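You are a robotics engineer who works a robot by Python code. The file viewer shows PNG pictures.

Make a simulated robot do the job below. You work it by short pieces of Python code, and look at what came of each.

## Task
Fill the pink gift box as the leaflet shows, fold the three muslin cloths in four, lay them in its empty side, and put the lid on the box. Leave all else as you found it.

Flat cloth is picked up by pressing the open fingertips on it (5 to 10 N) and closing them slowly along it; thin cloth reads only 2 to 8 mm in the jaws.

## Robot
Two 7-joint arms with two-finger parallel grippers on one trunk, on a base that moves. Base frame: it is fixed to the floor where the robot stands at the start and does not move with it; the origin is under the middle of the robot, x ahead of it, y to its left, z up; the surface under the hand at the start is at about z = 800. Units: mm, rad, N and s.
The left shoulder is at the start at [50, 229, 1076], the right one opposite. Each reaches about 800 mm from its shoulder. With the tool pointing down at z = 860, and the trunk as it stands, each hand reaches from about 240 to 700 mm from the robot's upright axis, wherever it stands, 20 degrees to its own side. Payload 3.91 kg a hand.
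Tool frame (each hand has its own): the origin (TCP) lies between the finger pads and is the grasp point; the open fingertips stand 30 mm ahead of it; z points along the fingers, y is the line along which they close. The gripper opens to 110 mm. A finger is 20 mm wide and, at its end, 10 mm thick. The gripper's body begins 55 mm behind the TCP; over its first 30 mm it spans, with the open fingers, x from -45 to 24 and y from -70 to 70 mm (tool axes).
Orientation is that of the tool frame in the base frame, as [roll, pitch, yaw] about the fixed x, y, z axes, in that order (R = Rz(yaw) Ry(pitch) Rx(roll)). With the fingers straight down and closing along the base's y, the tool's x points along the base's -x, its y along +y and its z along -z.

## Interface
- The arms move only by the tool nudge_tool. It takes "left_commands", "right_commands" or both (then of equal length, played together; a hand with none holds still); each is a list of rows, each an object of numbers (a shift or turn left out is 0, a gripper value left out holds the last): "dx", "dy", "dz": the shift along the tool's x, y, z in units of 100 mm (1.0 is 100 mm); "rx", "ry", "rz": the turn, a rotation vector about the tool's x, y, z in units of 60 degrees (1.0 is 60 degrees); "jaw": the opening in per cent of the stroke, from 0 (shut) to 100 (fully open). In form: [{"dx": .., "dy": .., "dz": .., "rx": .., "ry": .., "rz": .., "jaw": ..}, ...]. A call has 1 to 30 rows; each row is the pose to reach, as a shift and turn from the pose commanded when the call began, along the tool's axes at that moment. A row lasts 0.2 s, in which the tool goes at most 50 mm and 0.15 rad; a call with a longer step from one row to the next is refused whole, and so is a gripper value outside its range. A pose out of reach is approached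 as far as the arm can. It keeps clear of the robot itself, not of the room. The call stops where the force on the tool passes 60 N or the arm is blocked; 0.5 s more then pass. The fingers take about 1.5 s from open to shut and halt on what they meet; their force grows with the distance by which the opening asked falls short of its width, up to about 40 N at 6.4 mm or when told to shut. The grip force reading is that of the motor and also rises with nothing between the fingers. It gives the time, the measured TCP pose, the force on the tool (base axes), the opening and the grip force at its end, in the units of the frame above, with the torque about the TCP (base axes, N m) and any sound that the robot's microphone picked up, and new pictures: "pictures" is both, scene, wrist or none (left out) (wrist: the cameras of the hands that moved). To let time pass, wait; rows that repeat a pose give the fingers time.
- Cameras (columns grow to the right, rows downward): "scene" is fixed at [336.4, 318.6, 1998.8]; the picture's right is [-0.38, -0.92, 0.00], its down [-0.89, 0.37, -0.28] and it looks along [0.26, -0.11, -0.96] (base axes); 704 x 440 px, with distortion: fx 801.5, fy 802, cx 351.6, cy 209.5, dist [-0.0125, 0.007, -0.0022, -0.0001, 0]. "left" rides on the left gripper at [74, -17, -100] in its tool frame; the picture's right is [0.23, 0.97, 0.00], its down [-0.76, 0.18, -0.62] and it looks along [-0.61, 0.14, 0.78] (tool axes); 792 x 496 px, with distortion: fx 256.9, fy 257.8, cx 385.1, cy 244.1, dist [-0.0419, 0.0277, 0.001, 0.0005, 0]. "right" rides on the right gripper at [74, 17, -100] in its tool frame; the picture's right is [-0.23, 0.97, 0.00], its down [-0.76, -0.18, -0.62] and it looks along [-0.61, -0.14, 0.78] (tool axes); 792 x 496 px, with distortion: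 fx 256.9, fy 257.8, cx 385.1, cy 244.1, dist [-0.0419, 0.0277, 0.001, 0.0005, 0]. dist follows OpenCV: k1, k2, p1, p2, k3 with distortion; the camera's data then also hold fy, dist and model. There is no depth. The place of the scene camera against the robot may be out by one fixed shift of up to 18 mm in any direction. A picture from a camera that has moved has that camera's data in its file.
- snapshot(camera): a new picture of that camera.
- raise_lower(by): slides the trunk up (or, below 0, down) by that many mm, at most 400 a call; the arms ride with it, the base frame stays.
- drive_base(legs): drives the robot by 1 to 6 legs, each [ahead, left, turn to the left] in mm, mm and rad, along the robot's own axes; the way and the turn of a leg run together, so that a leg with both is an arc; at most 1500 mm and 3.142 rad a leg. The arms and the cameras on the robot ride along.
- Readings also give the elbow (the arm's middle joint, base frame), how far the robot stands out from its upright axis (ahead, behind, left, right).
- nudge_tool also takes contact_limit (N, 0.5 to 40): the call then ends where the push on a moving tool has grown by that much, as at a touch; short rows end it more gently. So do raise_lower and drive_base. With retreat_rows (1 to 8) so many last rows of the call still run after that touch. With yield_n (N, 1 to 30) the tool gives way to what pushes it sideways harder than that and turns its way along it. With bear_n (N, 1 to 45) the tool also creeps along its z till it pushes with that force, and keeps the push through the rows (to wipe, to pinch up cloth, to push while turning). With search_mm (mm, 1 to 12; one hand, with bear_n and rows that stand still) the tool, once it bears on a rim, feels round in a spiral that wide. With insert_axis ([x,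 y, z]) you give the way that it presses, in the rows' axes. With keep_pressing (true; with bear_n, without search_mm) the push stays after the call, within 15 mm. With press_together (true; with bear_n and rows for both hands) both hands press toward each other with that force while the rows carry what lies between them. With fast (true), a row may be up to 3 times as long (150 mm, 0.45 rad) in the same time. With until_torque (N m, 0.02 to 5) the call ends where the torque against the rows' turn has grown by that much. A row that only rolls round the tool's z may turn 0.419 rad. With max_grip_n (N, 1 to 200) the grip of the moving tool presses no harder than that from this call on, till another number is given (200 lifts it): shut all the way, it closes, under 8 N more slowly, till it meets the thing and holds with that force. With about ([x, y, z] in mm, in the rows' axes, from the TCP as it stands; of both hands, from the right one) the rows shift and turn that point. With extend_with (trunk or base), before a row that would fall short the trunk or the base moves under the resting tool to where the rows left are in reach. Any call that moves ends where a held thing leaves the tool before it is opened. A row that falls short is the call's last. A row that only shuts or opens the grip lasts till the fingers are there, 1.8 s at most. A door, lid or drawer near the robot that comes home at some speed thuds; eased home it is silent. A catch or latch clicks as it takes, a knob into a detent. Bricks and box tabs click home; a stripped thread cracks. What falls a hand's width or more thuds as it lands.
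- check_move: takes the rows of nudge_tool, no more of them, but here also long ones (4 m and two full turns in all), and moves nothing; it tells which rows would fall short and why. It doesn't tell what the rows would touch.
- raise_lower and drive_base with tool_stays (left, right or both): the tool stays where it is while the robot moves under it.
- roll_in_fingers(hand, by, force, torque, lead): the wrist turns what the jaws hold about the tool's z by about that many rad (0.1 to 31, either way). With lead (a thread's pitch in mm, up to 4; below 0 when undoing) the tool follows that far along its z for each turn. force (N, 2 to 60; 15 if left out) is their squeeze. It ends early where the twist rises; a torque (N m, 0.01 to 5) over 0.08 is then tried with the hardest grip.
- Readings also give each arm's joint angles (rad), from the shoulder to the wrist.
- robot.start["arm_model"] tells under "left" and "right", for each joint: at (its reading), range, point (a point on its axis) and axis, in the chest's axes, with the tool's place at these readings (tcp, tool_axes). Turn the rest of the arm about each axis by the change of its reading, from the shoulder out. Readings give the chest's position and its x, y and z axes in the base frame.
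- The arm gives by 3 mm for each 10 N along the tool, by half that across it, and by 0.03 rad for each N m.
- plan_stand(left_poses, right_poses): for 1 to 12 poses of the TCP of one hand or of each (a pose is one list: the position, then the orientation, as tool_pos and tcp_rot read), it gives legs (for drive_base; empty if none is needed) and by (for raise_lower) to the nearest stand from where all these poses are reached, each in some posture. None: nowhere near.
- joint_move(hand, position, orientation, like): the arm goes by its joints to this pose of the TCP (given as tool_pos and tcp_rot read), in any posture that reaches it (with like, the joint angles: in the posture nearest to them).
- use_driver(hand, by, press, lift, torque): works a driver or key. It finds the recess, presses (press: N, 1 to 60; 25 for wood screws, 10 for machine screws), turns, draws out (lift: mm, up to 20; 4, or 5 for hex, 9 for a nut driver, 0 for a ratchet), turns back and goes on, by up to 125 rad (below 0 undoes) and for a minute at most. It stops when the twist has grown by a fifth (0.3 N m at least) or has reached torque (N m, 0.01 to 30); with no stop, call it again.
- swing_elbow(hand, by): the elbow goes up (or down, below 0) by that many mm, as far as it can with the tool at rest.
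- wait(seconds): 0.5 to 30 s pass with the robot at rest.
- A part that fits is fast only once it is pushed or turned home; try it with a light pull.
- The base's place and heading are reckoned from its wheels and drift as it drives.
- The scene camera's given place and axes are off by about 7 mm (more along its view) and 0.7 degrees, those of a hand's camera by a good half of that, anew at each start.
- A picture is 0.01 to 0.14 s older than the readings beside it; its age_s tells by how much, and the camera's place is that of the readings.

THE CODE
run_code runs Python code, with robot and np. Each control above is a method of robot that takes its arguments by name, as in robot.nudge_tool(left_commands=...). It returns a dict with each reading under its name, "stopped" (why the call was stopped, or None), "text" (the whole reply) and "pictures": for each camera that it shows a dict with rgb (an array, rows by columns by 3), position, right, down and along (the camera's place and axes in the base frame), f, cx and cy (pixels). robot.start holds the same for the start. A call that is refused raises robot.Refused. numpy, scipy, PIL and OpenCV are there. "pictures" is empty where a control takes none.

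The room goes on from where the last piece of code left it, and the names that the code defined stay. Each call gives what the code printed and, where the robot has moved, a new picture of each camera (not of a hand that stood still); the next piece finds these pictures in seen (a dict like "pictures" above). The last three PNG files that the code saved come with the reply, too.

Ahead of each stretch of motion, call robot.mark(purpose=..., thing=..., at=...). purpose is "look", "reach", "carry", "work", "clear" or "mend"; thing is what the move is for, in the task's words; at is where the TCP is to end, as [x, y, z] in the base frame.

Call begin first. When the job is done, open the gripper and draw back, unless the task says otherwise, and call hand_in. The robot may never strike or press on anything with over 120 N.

Request:
begin()

```text
The code runs in /workdir/runs/start0.
t: 0.0
left_tool_pos: [391.1, 404.9, 995.9]
left_tcp_rot: [3.138, 0.0, -3.135]
left_force: [0.0, 0.0, 0.0]
left_wrist_torque: [0.0, 0.0, 0.0]
left_gripper_width: 110.0
left_grasp_force: 0.0
left_joint angles: [2.396, 1.325, -2.168, 1.852, 1.803, -1.724, 0.494]
left_elbow: [120.2, 525.9, 1136.0]
right_tool_pos: [414.6, 23.4, 989.0]
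right_tcp_rot: [3.137, 0.002, -3.138]
right_force: [0.0, 0.0, 0.0]
right_wrist_torque: [0.0, 0.0, 0.0]
right_gripper_width: 110.0
right_grasp_force: 0.0
right_joint angles: [1.747, 0.19, -1.452, 1.595, -1.395, 1.712, -1.716]
right_elbow: [353.1, -268.2, 1132.1]
trunk travel left (down, up): [-296.0, 207.0]
robot x, y, heading: [0.0, -0.6, 0.002]
stands out: [460.0, 300.0, 590.0, 320.0]
chest position: [0.0, -0.1, 1075.7]
chest axes: [[1.0, 0.0, 0.0], [0.0, 1.0, 0.0], [0.0, 0.0, 1.0]]
at 0 s; pictures: scene, right, left
```

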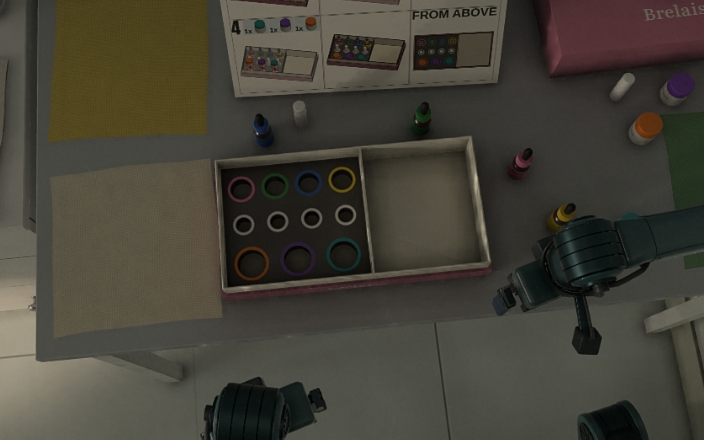

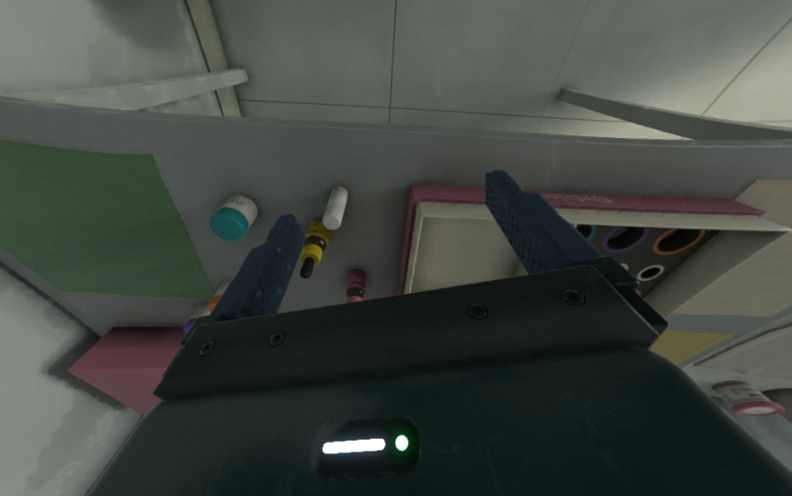

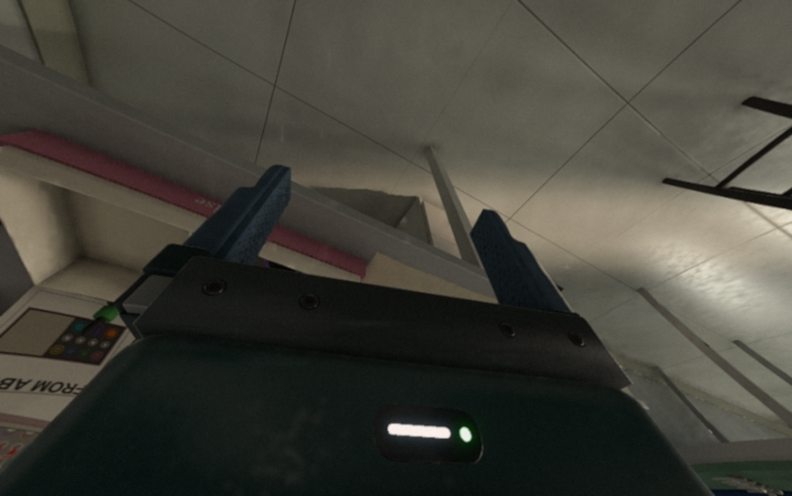

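```python
import numpy as np, cv2
from PIL import Image
s=robot.start
print(s.keys())
for k,v in s['pictures'].items():
    print(k,{a:(b if a!='rgb' else b.shape) for a,b in v.items()})
print(s['arm_model'])
im=s['pictures']['scene']['rgb']
def save(im,name,box=None,sc=3,gamma=1.0):
    if box: im=im[box[1]:box[3],box[0]:box[2]]
    if gamma!=1: im=(255*(im/255.)**gamma).astype(np.uint8)
    Image.fromarray(cv2.resize(im,None,fx=sc,fy=sc,interpolation=cv2.INTER_CUBIC)).save(name)
save(im,'a.png',sc=2.5,gamma=0.7)
save(im,'b.png',(210,0,520,110),sc=5,gamma=0.8)
save(im,'c.png',(200,90,520,310),sc=4,gamma=0.7)
```

```text
dict_keys(['stopped', 'text', 't', 'left_tool_pos', 'left_tcp_rot', 'left_force', 'left_wrist_torque', 'left_gripper_width', 'left_grasp_force', 'left_joint angles', 'left_elbow', 'right_tool_pos', 'right_tcp_rot', 'right_force', 'right_wrist_torque', 'right_gripper_width', 'right_grasp_force', 'right_joint angles', 'right_elbow', 'trunk travel left (down, up)', 'robot x, y, heading', 'stands out', 'chest position', 'chest axes', 'pictures', 'arm_model'])
scene {'position': array([ 336.4,  318.6, 1998.8]), 'right': array([-0.3834, -0.9236,  0.    ]), 'down': array([-0.8854,  0.3675, -0.2845]), 'along': array([ 0.2628, -0.1091, -0.9587]), 'f': 801.5, 'cx': 351.6, 'cy': 209.5, 'fy': 802.0, 'dist': array([-0.0125,  0.007 , -0.0022, -0.0001,  0.    ]), 'model': 'radial', 'age_s': 0.052, 'rgb': (440, 704, 3)}
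right {'position': array([ 341. ,   40.1, 1088.6]), 'right': array([0.2231, 0.9748, 0.0051]), 'down': array([ 0.761 , -0.1774,  0.6241]), 'along': array([ 0.6092, -0.1352, -0.7814]), 'f': 256.9, 'cx': 385.1, 'cy': 244.1, 'fy': 257.8, 'dist': array([-0.0419,  0.0277,  0.001 ,  0.0005,  0.    ]), 'model': 'radial', 'age_s': 0.035, 'rgb': (496, 792, 3)}
left {'position': array([ 317.9,  387.6, 1095.3]), 'right': array([-0.2336,  0.9723,  0.0034]), 'down': array([0.7602, 0.1804, 0.6241]), 'along': array([ 0.6062,  0.1484, -0.7814]), 'f': 256.9, 'cx': 385.1, 'cy': 244.1, 'fy': 257.8, 'dist': array([-0.0419,  0.0277,  0.001 ,  0.0005,  0.    ]), 'model': 'radial', 'age_s': 0.033, 'rgb': (496, 792, 3)}
{'left': {'at': [2.39651, 1.32401, -2.16683, 1.85145, 1.8031, -1.72386, 0.4934], 'range': [[-1.15192, 2.96706], [-0.40143, 2.56563], [-2.56563, 2.56563], [0.03491, 2.51327], [-2.86234, 2.86234], [-2.00713, 2.00713], [-3.00197, 3.00197]], 'point': [[50.0, 164.6, 0.0], [50.0, 229.0, 0.0], [65.4, 319.2, 16.7], [120.5, 525.6, 59.9], [212.8, 498.6, 79.0], [391.0, 404.2, 109.9], [391.0, 404.4, 54.9]], 'axis': [[0.0, -1.0, 0.0], [-0.7351, 0.0, 0.678], [-0.1656, -0.9697, -0.1796], [0.2392, 0.1372, -0.9612], [-0.8734, 0.4628, -0.1514], [-0.4678, -0.8838, -0.003], [-0.0004, -0.0033, 1.0]], 'slides': [False, False, False, False, False, False, False], 'tcp': [391.1, 404.8, -80.1], 'tool_axes': [[-1.0, -0.0066, -0.0004], [-0.0066, 1.0, 0.0033], [0.0004, 0.0033, -1.0]]}, 'right': {'at': [1.7462, 0.18954, -1.45176, 1.5961, -1.39399, 1.71182, -1.71636], 'range': [[-1.15192, 2.96706], [-0.40143, 2.56563], [-2.56563, 2.56563], [0.03491, 2.51327], [-2.86234, 2.86234], [-2.00713, 2.00713], [-3.00197, 3.00197]], 'point': [[50.0, -164.6, 0.0], [50.0, -229.0, 0.0], [139.9, -246.5, 15.9], [353.0, -267.9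, 56.1], [385.8, -177.2, 73.6], [414.2, 22.7, 103.2], [414.3, 22.9, 48.2]], 'axis': [[0.0, -1.0, 0.0], [0.1746, 0.0, -0.9846], [0.967, -0.1885, 0.1715], [-0.1954, -0.1166, 0.9738], [0.139, 0.9796, 0.1452], [-0.9901, 0.1407, -0.0013], [0.0019, 0.0045, -1.0]], 'slides': [False, False, False, False, False, False, False], 'tcp': [414.5, 23.5, -86.8], 'tool_axes': [[-1.0, -0.0044, -0.0019], [-0.0044, 1.0, 0.0045], [0.0019, 0.0045, -1.0]]}}
at 0 s; pictures: a.png, b.png, c.png
```

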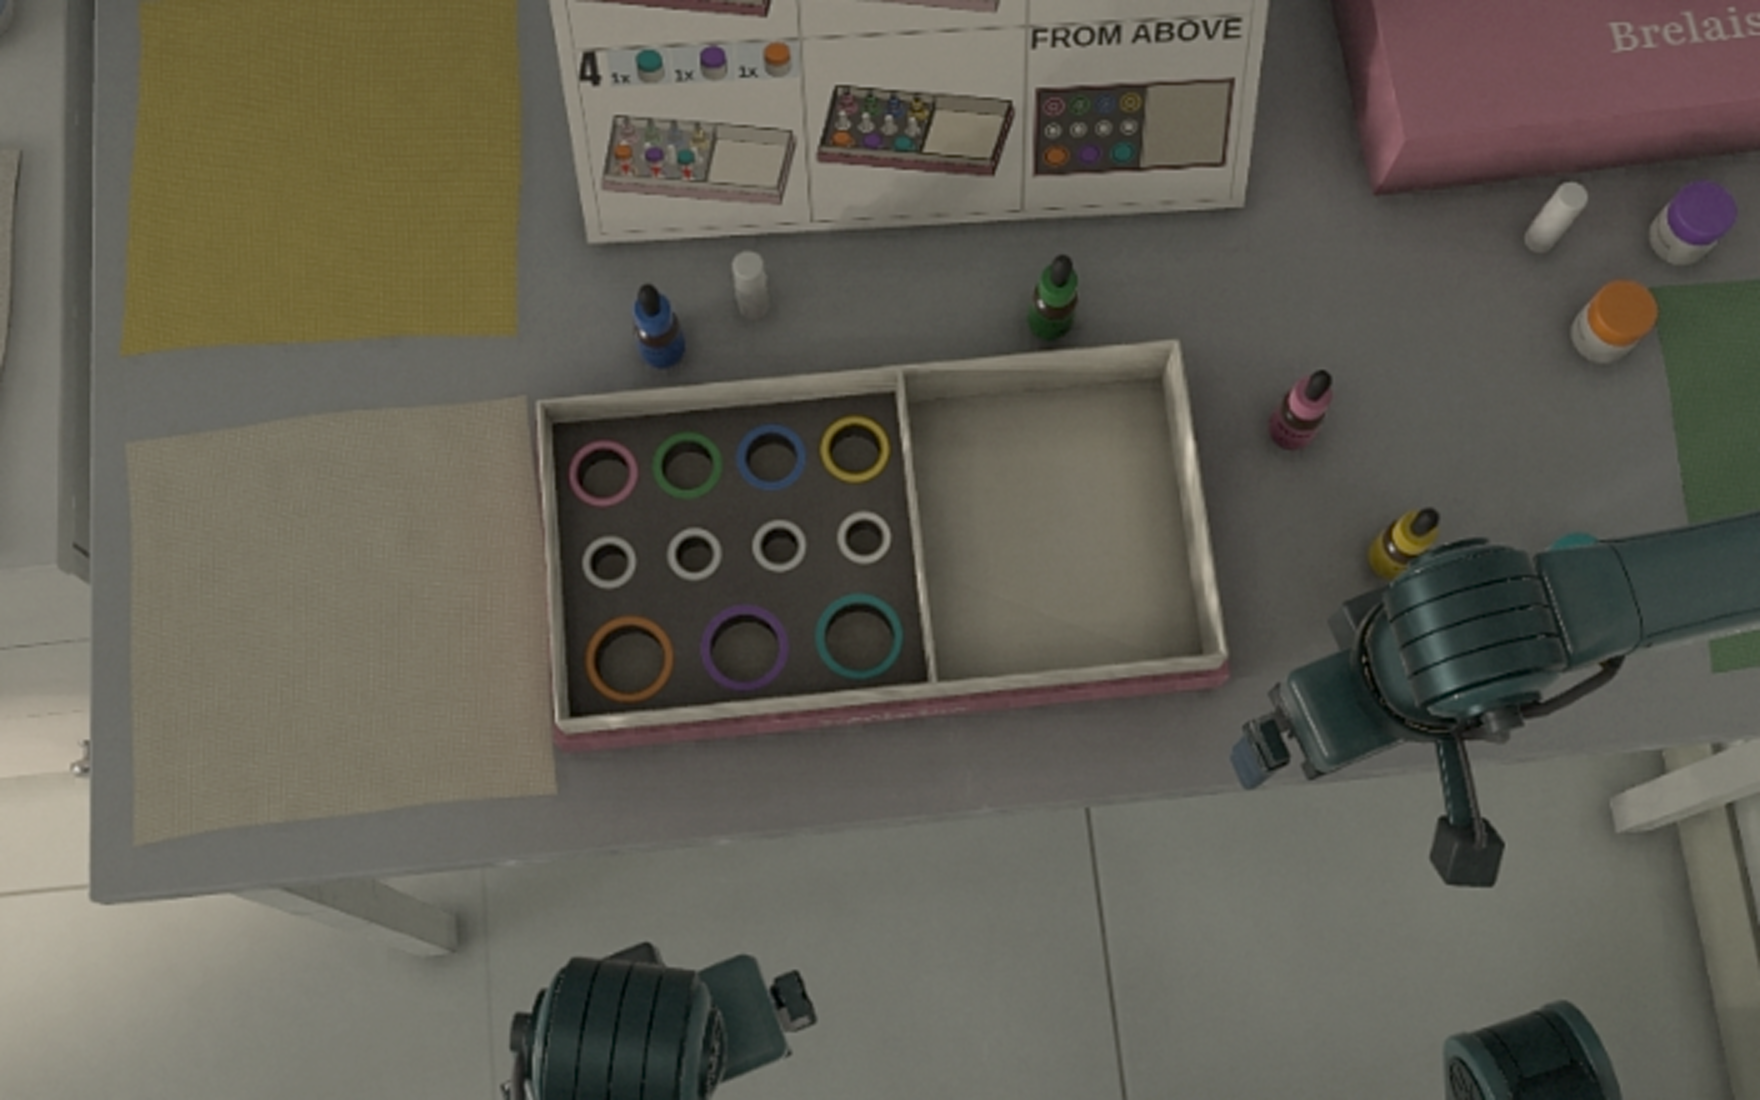

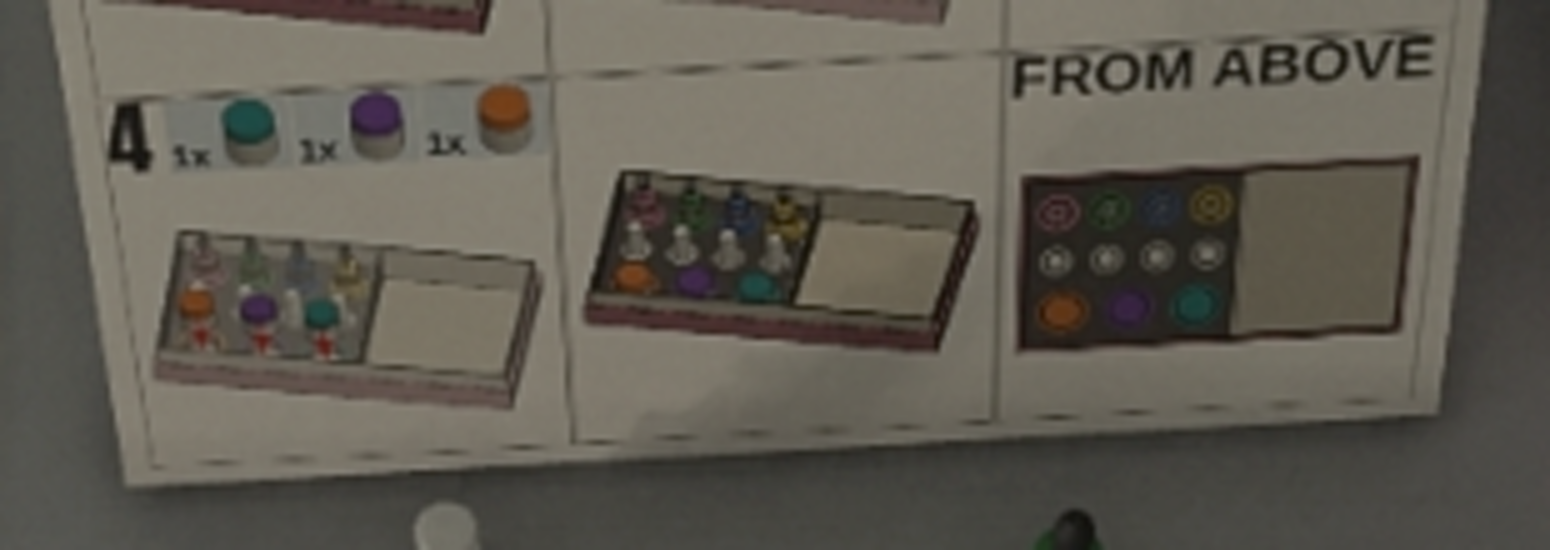

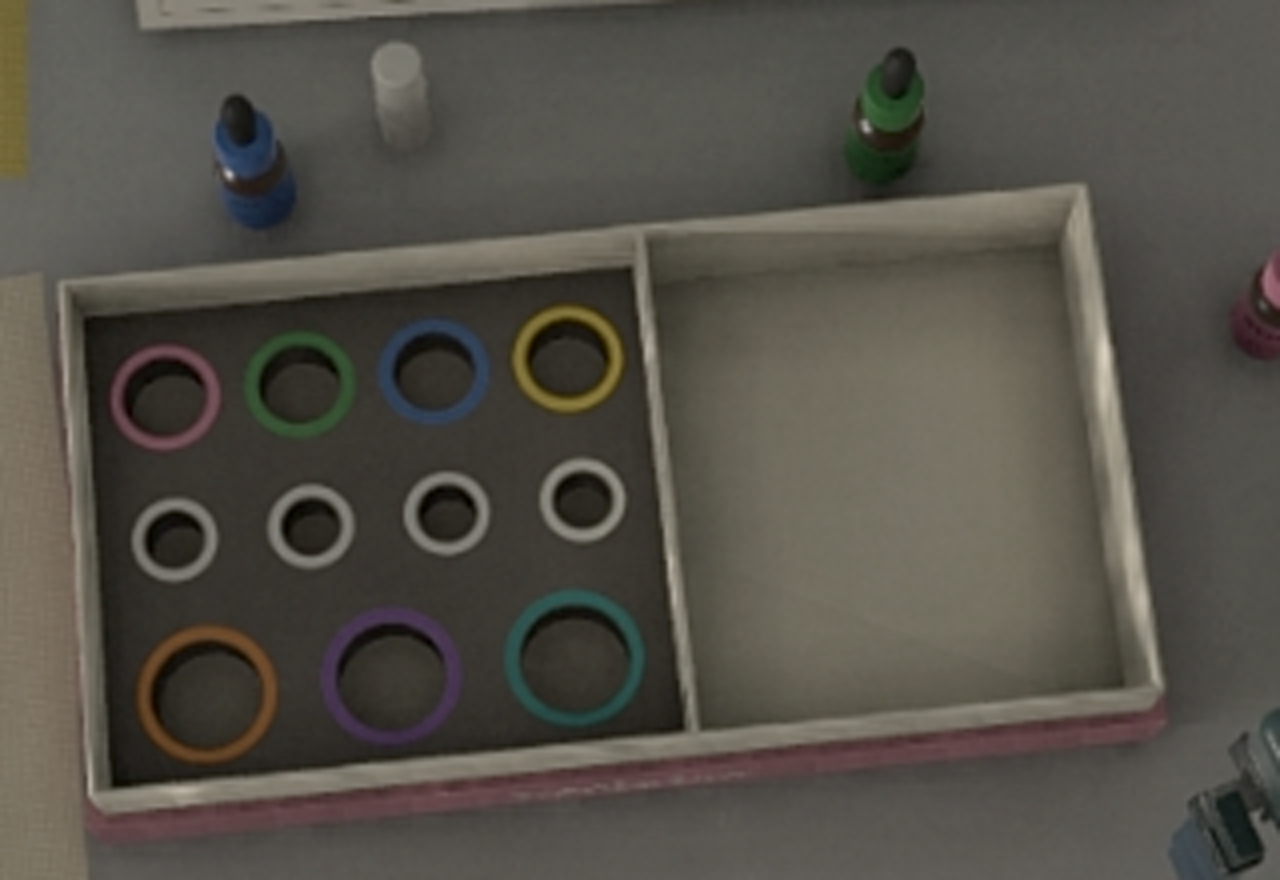

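```python
from scipy.spatial.transform import Rotation as Rot
np.set_printoptions(precision=1,suppress=True,linewidth=160)
def KD(c):
    K=np.array([[c['f'],0,c['cx']],[0,c.get('fy',c['f']),c['cy']],[0,0,1.]]);return K,np.array(c['dist'],float)
def CR(c): return np.array([c['right'],c['down'],c['along']],float)
def ray(c,u,v):
    K,D=KD(c);p=cv2.undistortPointsIter(np.array([[[u,v]]],float),K,D,None,None,(3,50,1e-9))[0,0]
    d=CR(c).T@np.array([p[0],p[1],1.]);return d/np.linalg.norm(d)
def onz(c,u,v,z):
    d=ray(c,u,v);o=np.array(c['position'],float);return o+d*(z-o[2])/d[2]
def proj(c,P):
    K,D=KD(c);P=np.atleast_2d(np.array(P,float));q=(P-c['position'])@CR(c).T
    return cv2.projectPoints(q.reshape(-1,1,3),np.zeros(3),np.zeros(3),K,D)[0].reshape(-1,2)
def tri(obs):
    A=np.zeros((3,3));b=np.zeros(3)
    for c,u,v in obs:
        d=ray(c,u,v);M=np.eye(3)-np.outer(d,d);A+=M;b+=M@np.array(c['position'])
    P=np.linalg.solve(A,b)
    return P,[float(np.linalg.norm(np.cross(P-c['position'],ray(c,u,v)))) for c,u,v in obs]
P0=s['pictures'];S0=P0['scene'];R0=P0['right'];L0=P0['left']
def ortho(c,z,x0,x1,y0,y1,sc=1.0,gamma=0.7,grid=50):
    # up = +x, left = +y
    xs=np.arange(x1,x0,-1/sc);ys=np.arange(y1,y0,-1/sc)
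    X,Y=np.meshgrid(xs,ys,indexing='ij');P=np.stack([X.ravel(),Y.ravel(),np.full(X.size,z)],1)
    q=(P-c['position'])@CR(c).T
    K,D=KD(c);a=q[:,0]/q[:,2];b=q[:,1]/q[:,2];r2=a*a+b*b
    k=1+D[0]*r2+D[1]*r2**2
    u=(a*k+2*D[2]*a*b+D[3]*(r2+2*a*a))*K[0,0]+K[0,2];v=(b*k+D[2]*(r2+2*b*b)+2*D[3]*a*b)*K[1,1]+K[1,2]
    u[q[:,2]<1]=-10
    o=cv2.remap(c['rgb'],u.reshape(X.shape).astype(np.float32),v.reshape(X.shape).astype(np.float32),cv2.INTER_CUBIC)
    o=(255*(o/255.)**gamma).astype(np.uint8)
    if grid:
        ov=o.copy()
        for x in np.arange(np.ceil(x0/grid)*grid,x1,grid):
            r=int(round((x1-x)*sc));cv2.line(ov,(0,r),(o.shape[1],r),(0,255,255),1);cv2.putText(o,str(int(x)),(2,r-2),0,0.45,(255,255,0),1);cv2.putText(ov,str(int(x)),(2,r-2),0,0.45,(255,255,0),1)
        for y in np.arange(np.ceil(y0/grid)*grid,y1,grid):
            r=int(round((y1-y)*sc));cv2.line(ov,(r,0),(r,o.shape[0]),(0,255,255),1);cv2.putText(o,str(int(y)),(r+2,12),0,0.45,(255,255,0),1);cv2.putText(ov,str(int(y)),(r+2,12),0,0.45,(255,255,0),1)
        o=cv2.addWeighted(o,0.75,ov,0.25,0)
    return o
Image.fromarray(ortho(S0,800,200,1200,-500,900,1.1)).save('a.png')
save(R0['rgb'],'b.png',sc=2.2,gamma=0.7)
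save(L0['rgb'],'c.png',sc=2.2,gamma=0.7)
```

```text
at 0 s; pictures: a.png, b.png, c.png
```

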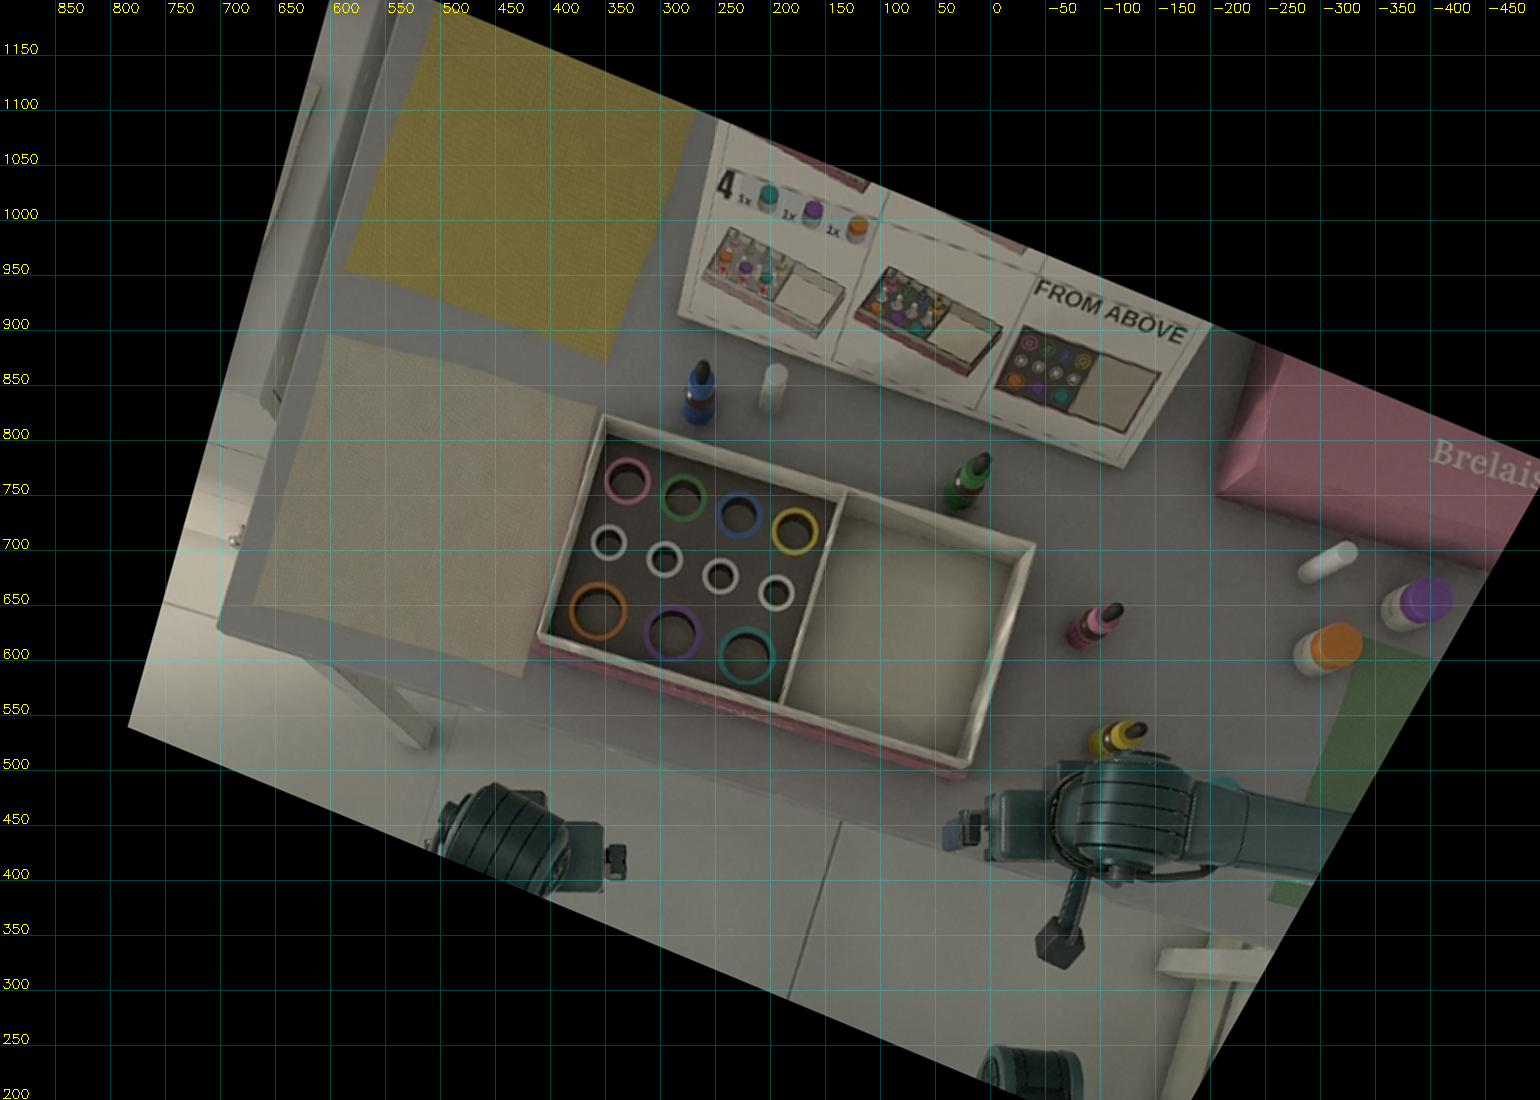

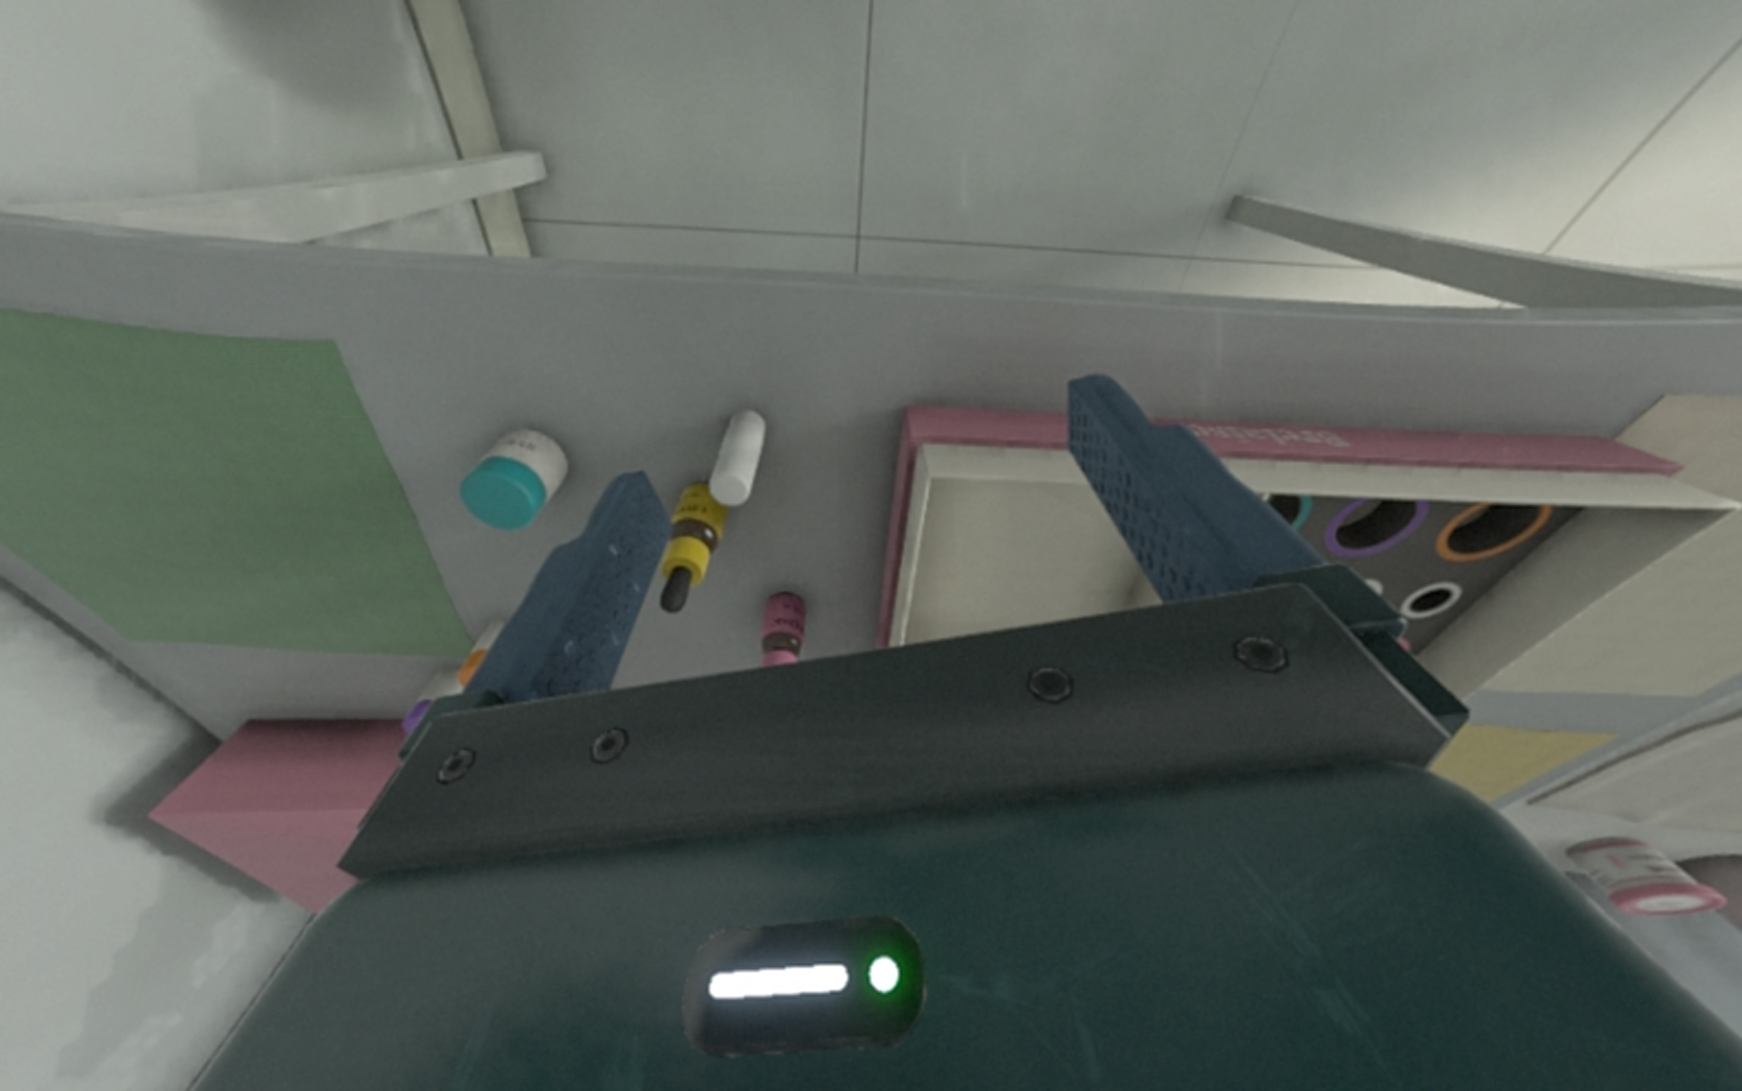

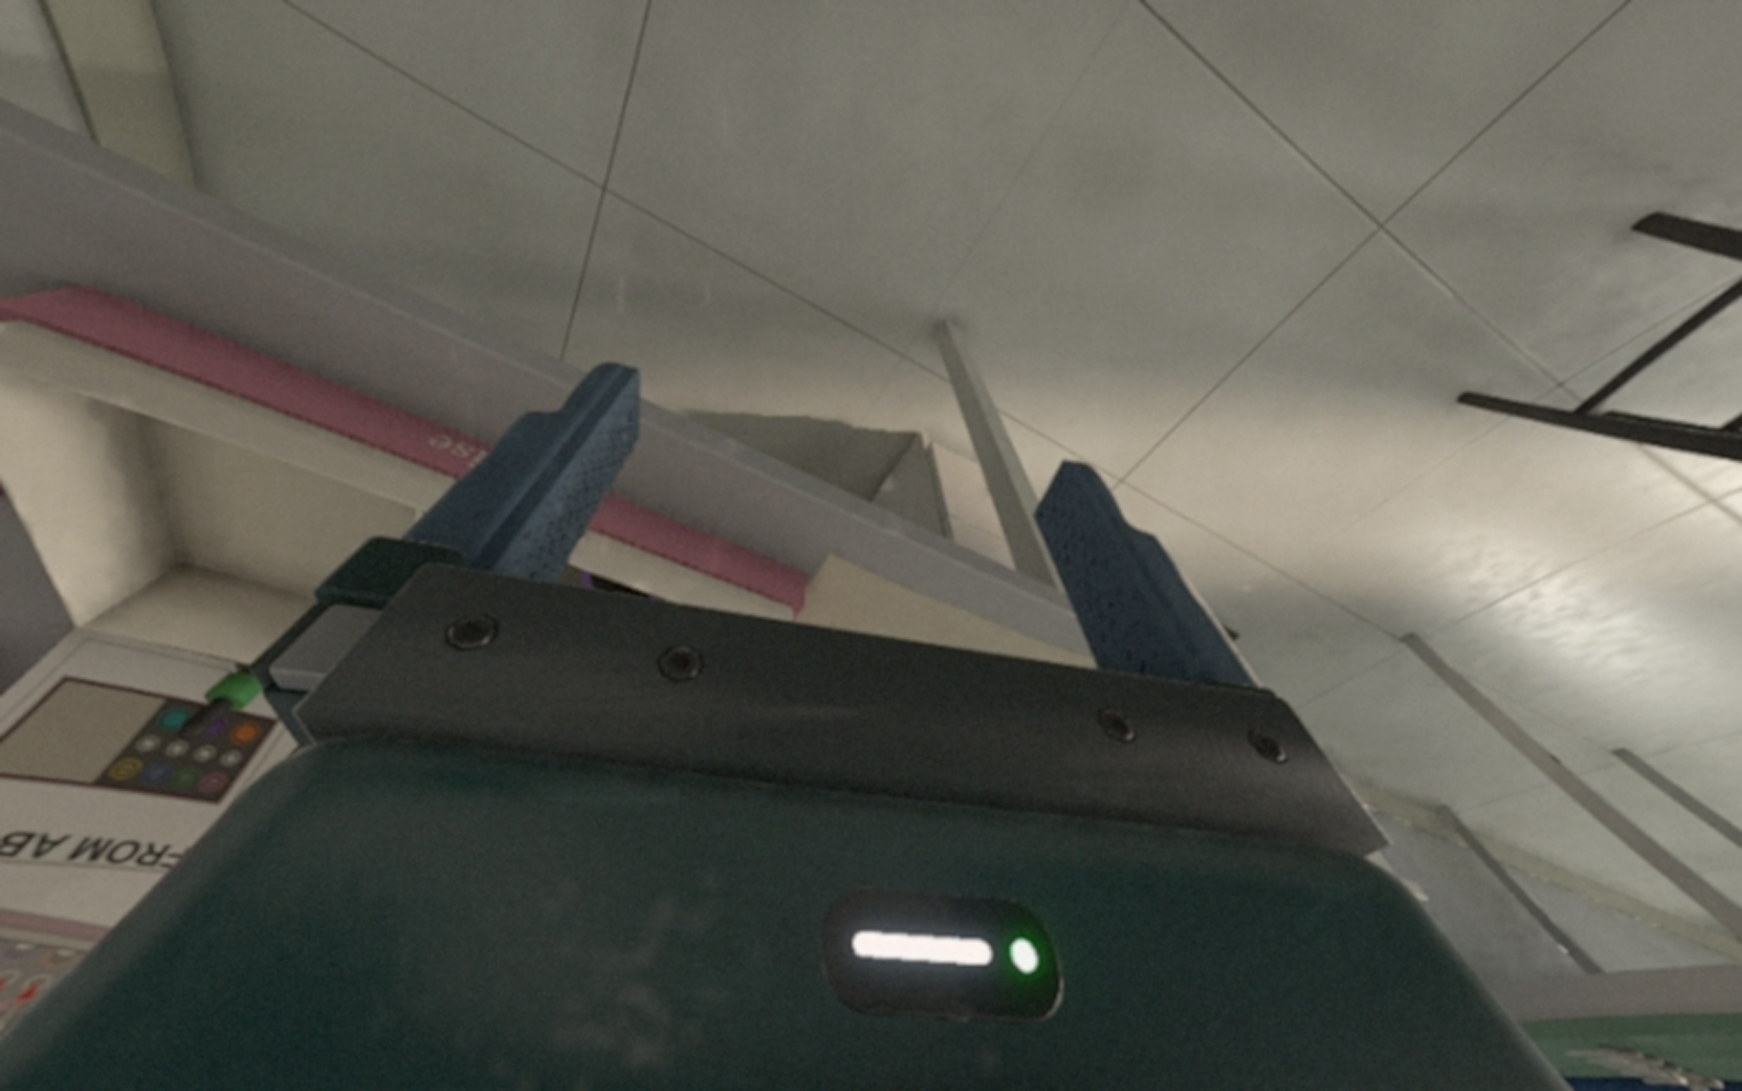

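```python
def px(U,V,sc,o=(0,0)): return ((U+.5)/sc-.5+o[0],(V+.5)/sc-.5+o[1])
def T(name,*obs):
    P,e=tri([(c,*p) for c,p in obs]);print(name,P,np.array(e));return P
T('green corner',(S0,px(1714,671,2.5)),(R0,px(335,340,2.2)))
T('beige FR',(S0,px(556,793,2.5)),(R0,px(1665,395,2.2)),(L0,px(830,556,2.2)))
T('beige BL',(S0,px(127,443,2.5)),(R0,px(1698,696,2.2)))
T('yellow FL',(S0,px(121,355,2.5)),(R0,px(1618,736,2.2)))
T('rim FR',(S0,px(1225,660,2.5)),(R0,px(927,478,2.2)))
T('rim FL',(S0,px(559,728,2.5)),(R0,px(1738,507,2.2)))
T('rim BR',(S0,px(1180,341,2.5)),(L0,px(75,628,2.2)))
T('orange ring',(S0,px(629,659,2.5)),(R0,px(1494,527,2.2)))
T('white ring',(S0,px(609,562,2.5)),(R0,px(1431,600,2.2)))
T('yellow tip',(S0,px(1428,517,2.5)),(R0,px(673,601,2.2)))
T('green tip',(S0,px(1062,265,2.5)),(L0,px(188,725,2.2)))
T('lid corner bot',(S0,px(1376,194,2.5)),(R0,px(400,720,2.2)))
T('leaflet BR',(S0,px(1245,206,2.5)),(L0,px(75,628,2.2)))
T('leaf pic corner',(S0,px(1228,165,2.5)),(L0,px(64,678,2.2)))
T('leaf pic TL',(S0,px(1036,88,2.5)),(L0,px(222,801,2.2)))
for n,(u,v) in dict(lidRF=(248,720),lidRFtop=(150,817),greenBR=(128,640),greenBL=(470,655),tube=(748,425),teal=(528,465)).items():
    print(n,onz(R0,*px(u,v,2.2),800))
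save(R0['rgb'],'a.png',(150,150,450,350),sc=5,gamma=0.7)
save(S0['rgb'],'b.png',(480,0,704,300),sc=5,gamma=0.7)
```

```text
green corner [ 383.4 -268.7  768.3] [0.2 0.2]
beige FR [575.  433.6 797.3] [11.9  6.8  6.3]
beige BL [882.6 607.  806.4] [12.9 12.9]
yellow FL [942.9 594.  805.2] [11.9 11.9]
rim FR [492.4  41.1 864.8] [5.2 5.2]
rim FL [598.8 409.5 864.9] [7.2 7.2]
rim BR [693.3 -27.1 844.5] [3.4 3.4]
orange ring [628.7 360.9 830.7] [9.2 9.2]
white ring [689.9 352.1 829.7] [9.7 9.7]
yellow tip [ 526.6 -101.9  876.5] [5.3 5.3]
green tip [756.6  24.9 869.8] [1.3 1.3]
lid corner bot [ 627.5 -205.5  915.6] [95.8 95.8]
leaflet BR [ 782.3 -125.   785.2] [3.9 3.9]
leaf pic corner [ 803.2 -115.6  814.3] [5.2 5.2]
leaf pic TL [876.4  -7.  866.9] [4.9 4.9]
lidRF [ 644.9 -570.4  800. ]
lidRFtop [ 761.7 -802.1  800. ]
greenBR [ 537.9 -558.2  800. ]
greenBL [ 613.3 -327.7  800. ]
tube [474.  -46.7 800. ]
teal [ 468.6 -183.5  800. ]
at 0 s; pictures: a.png, b.png
```

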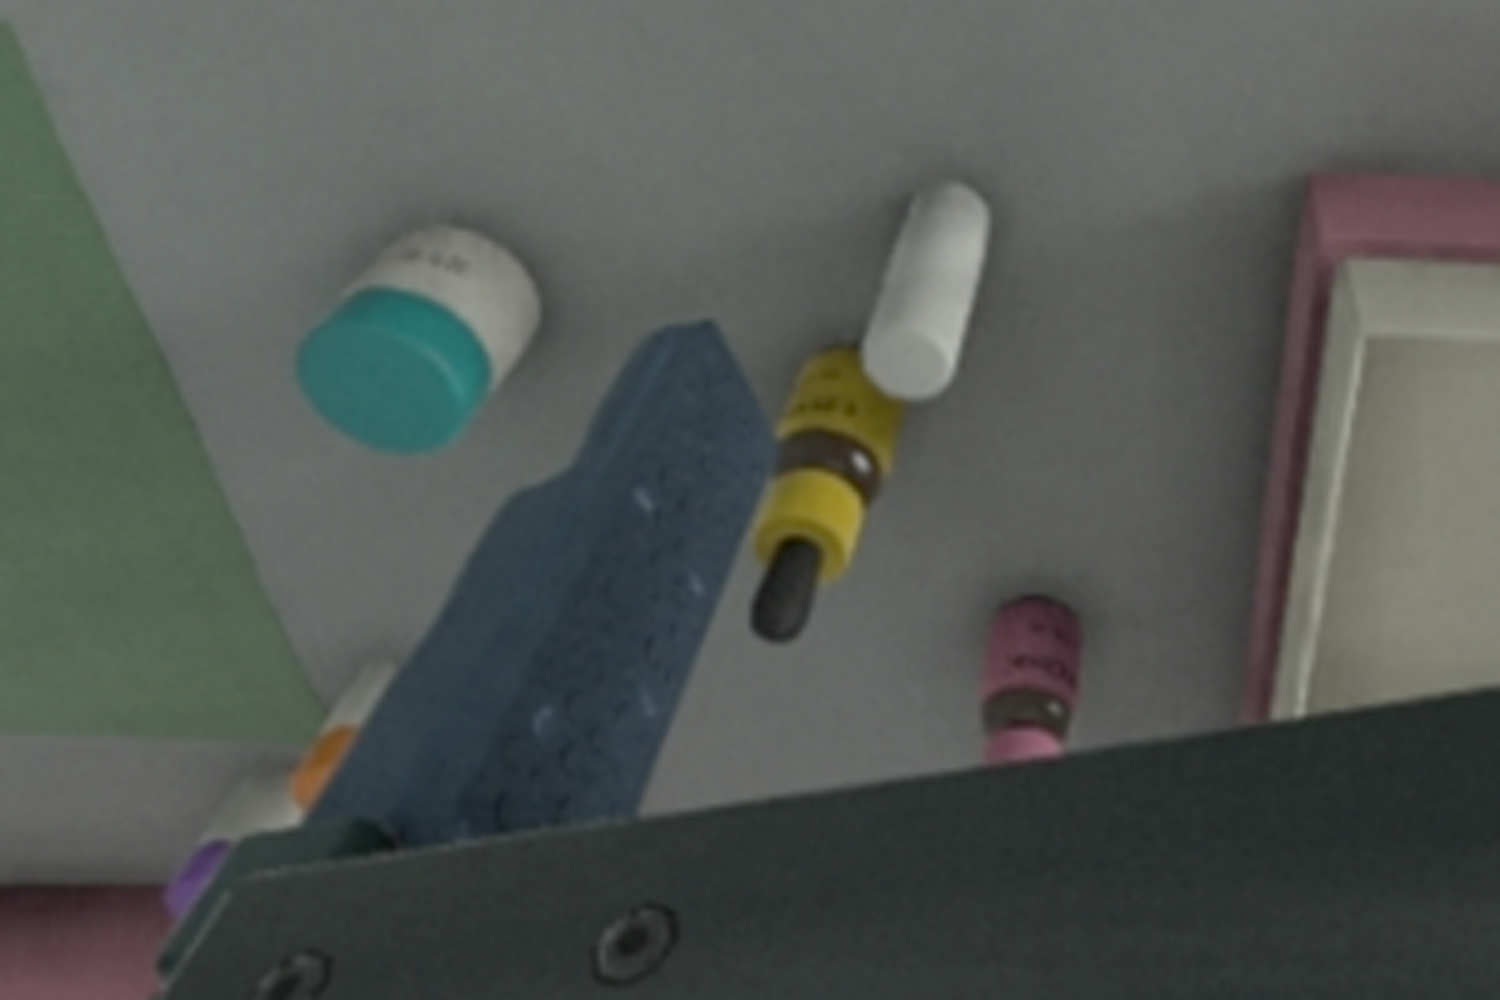

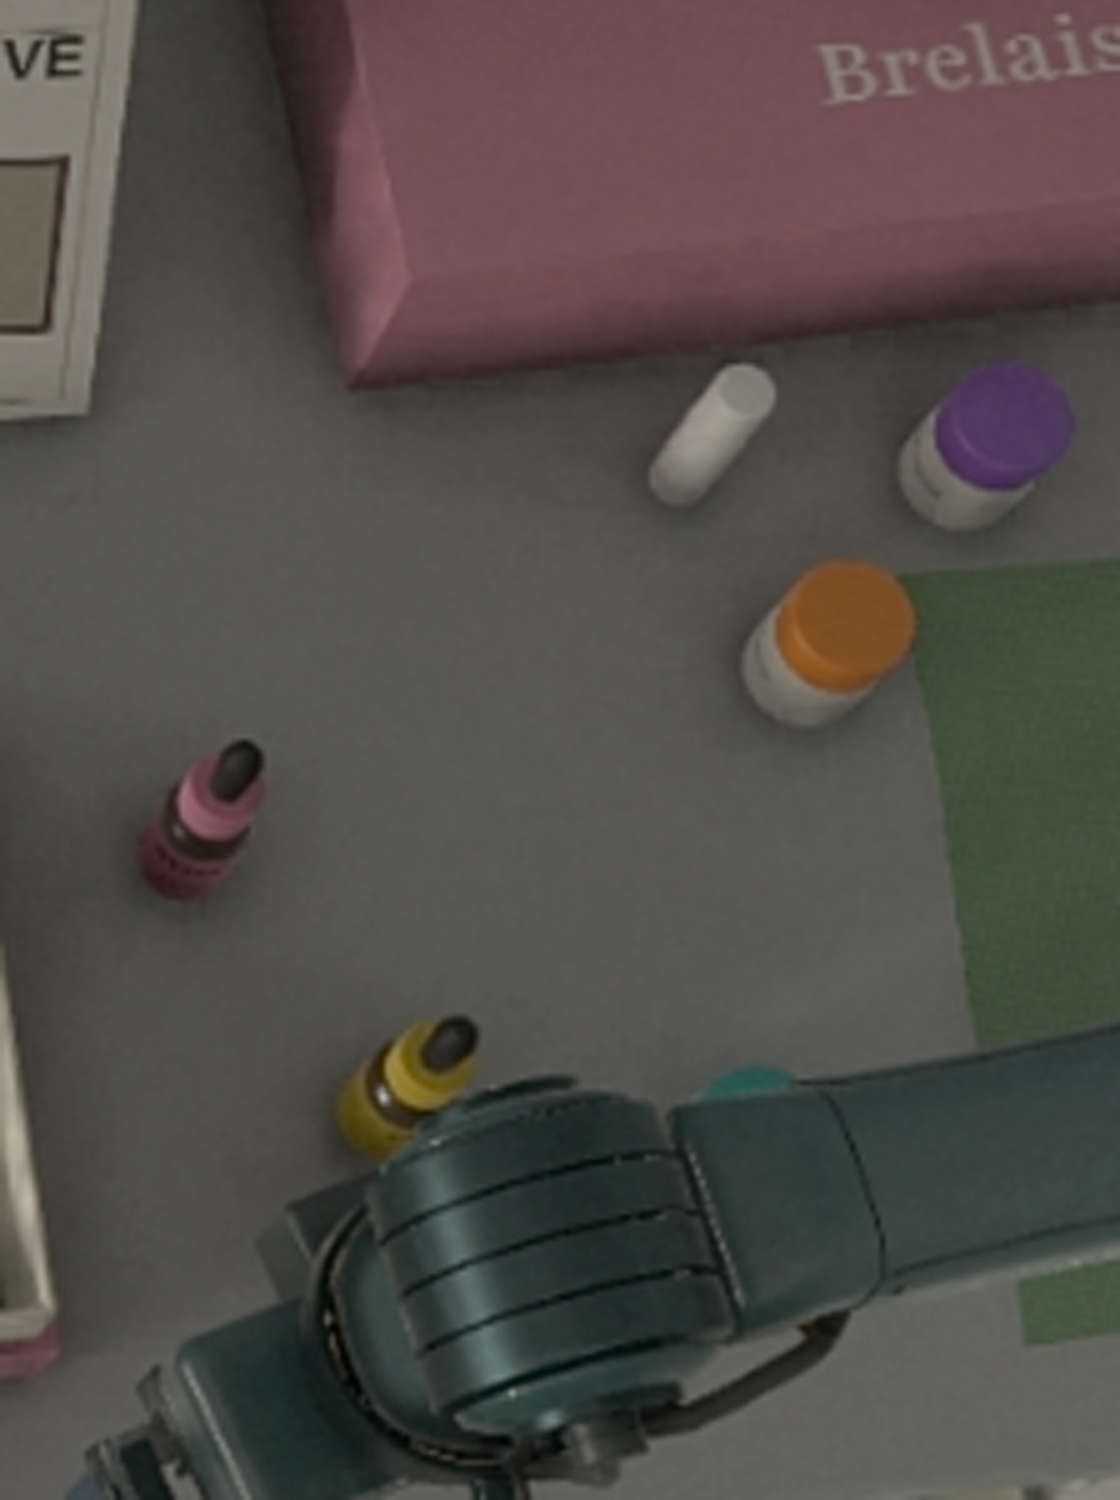

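```python
th=-0.286
def AB(P): 
    P=np.array(P,float);c,s_=np.cos(th),np.sin(th)
    return np.array([c*P[0]+s_*P[1],-s_*P[0]+c*P[1],*P[2:]])
def XY(P):
    P=np.array(P,float);c,s_=np.cos(th),np.sin(th)
    return np.array([c*P[0]-s_*P[1],s_*P[0]+c*P[1],*P[2:]])
for n,(u,v) in dict(legR=(540,165),base1=(460,0),base2=(532,255),legL=(1235,207)).items():
    print(n,AB(onz(R0,*px(u,v,2.2),0)))
for n,(u,v) in dict(legL=(941,322),bin1=(920,432),bin2=(690,412),chair=(1462,398),chair2=(1637,222),leg2=(1408,637)).items():
    print(n,AB(onz(L0,*px(u,v,2.2),0)),AB(onz(L0,*px(u,v,2.2),300)))
for n,(u,v) in dict(legR=(1616,810),legL=(452,935),base1=(1662,845),base2=(1692,1050),wheel=(1530,1060)).items():
    print(n,AB(onz(S0,*px(u,v,2.5),0)),onz(S0,*px(u,v,2.5),100))
for n,(u,v) in dict(e1=(0,215),e2=(530,258),e3=(1100,290),e4=(1700,312),side=(0,580),side2=(220,742)).items():
    print(n,AB(onz(R0,*px(u,v,2.2),800)))
save(S0['rgb'],'a.png',(540,330,704,440),sc=7,gamma=0.6)
save(L0['rgb'],'b.png',(0,280,160,496),sc=6,gamma=0.7)
```

```text
legR [ 437.2 -355.7    0. ]
base1 [ 251.9 -409.7    0. ]
base2 [ 574.4 -407.1    0. ]
legL [427.  808.2   0. ]
legL [407.3 793.2   0. ] [349.4 702.3 300. ]
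bin1 [621.9 891.1   0. ] [505.1 773.4 300. ]
bin2 [823.9 441.9   0. ] [651.8 447.3 300. ]
chair [ -10.1 1829.8    0. ] [  46.3 1455.   300. ]
chair2 [-294.5 1713.4    0. ] [-160.2 1370.5  300. ]
leg2 [ 457.1 2513.4    0. ] [ 385.5 1951.4  300. ]
legR [ 446.9 -363.6    0. ] [ 326.7 -435.2  100. ]
legL [449.3 799.9   0. ] [640.7 624.6 100. ]
base1 [ 407.5 -401.9    0. ] [ 280.5 -459.6  100. ]
base2 [ 209.7 -388.4    0. ] [ 103.8 -394.2  100. ]
wheel [ 217.8 -230.3    0. ] [ 153.6 -252.3  100. ]
e1 [ 388.9 -225.6  800. ]
e2 [385.8 -10.3 800. ]
e3 [384.1 264.1 800. ]
e4 [383.1 551.9 800. ]
side [ 612.5 -409.2  800. ]
side2 [ 815.3 -408.5  800. ]
at 0 s; pictures: a.png, b.png
```

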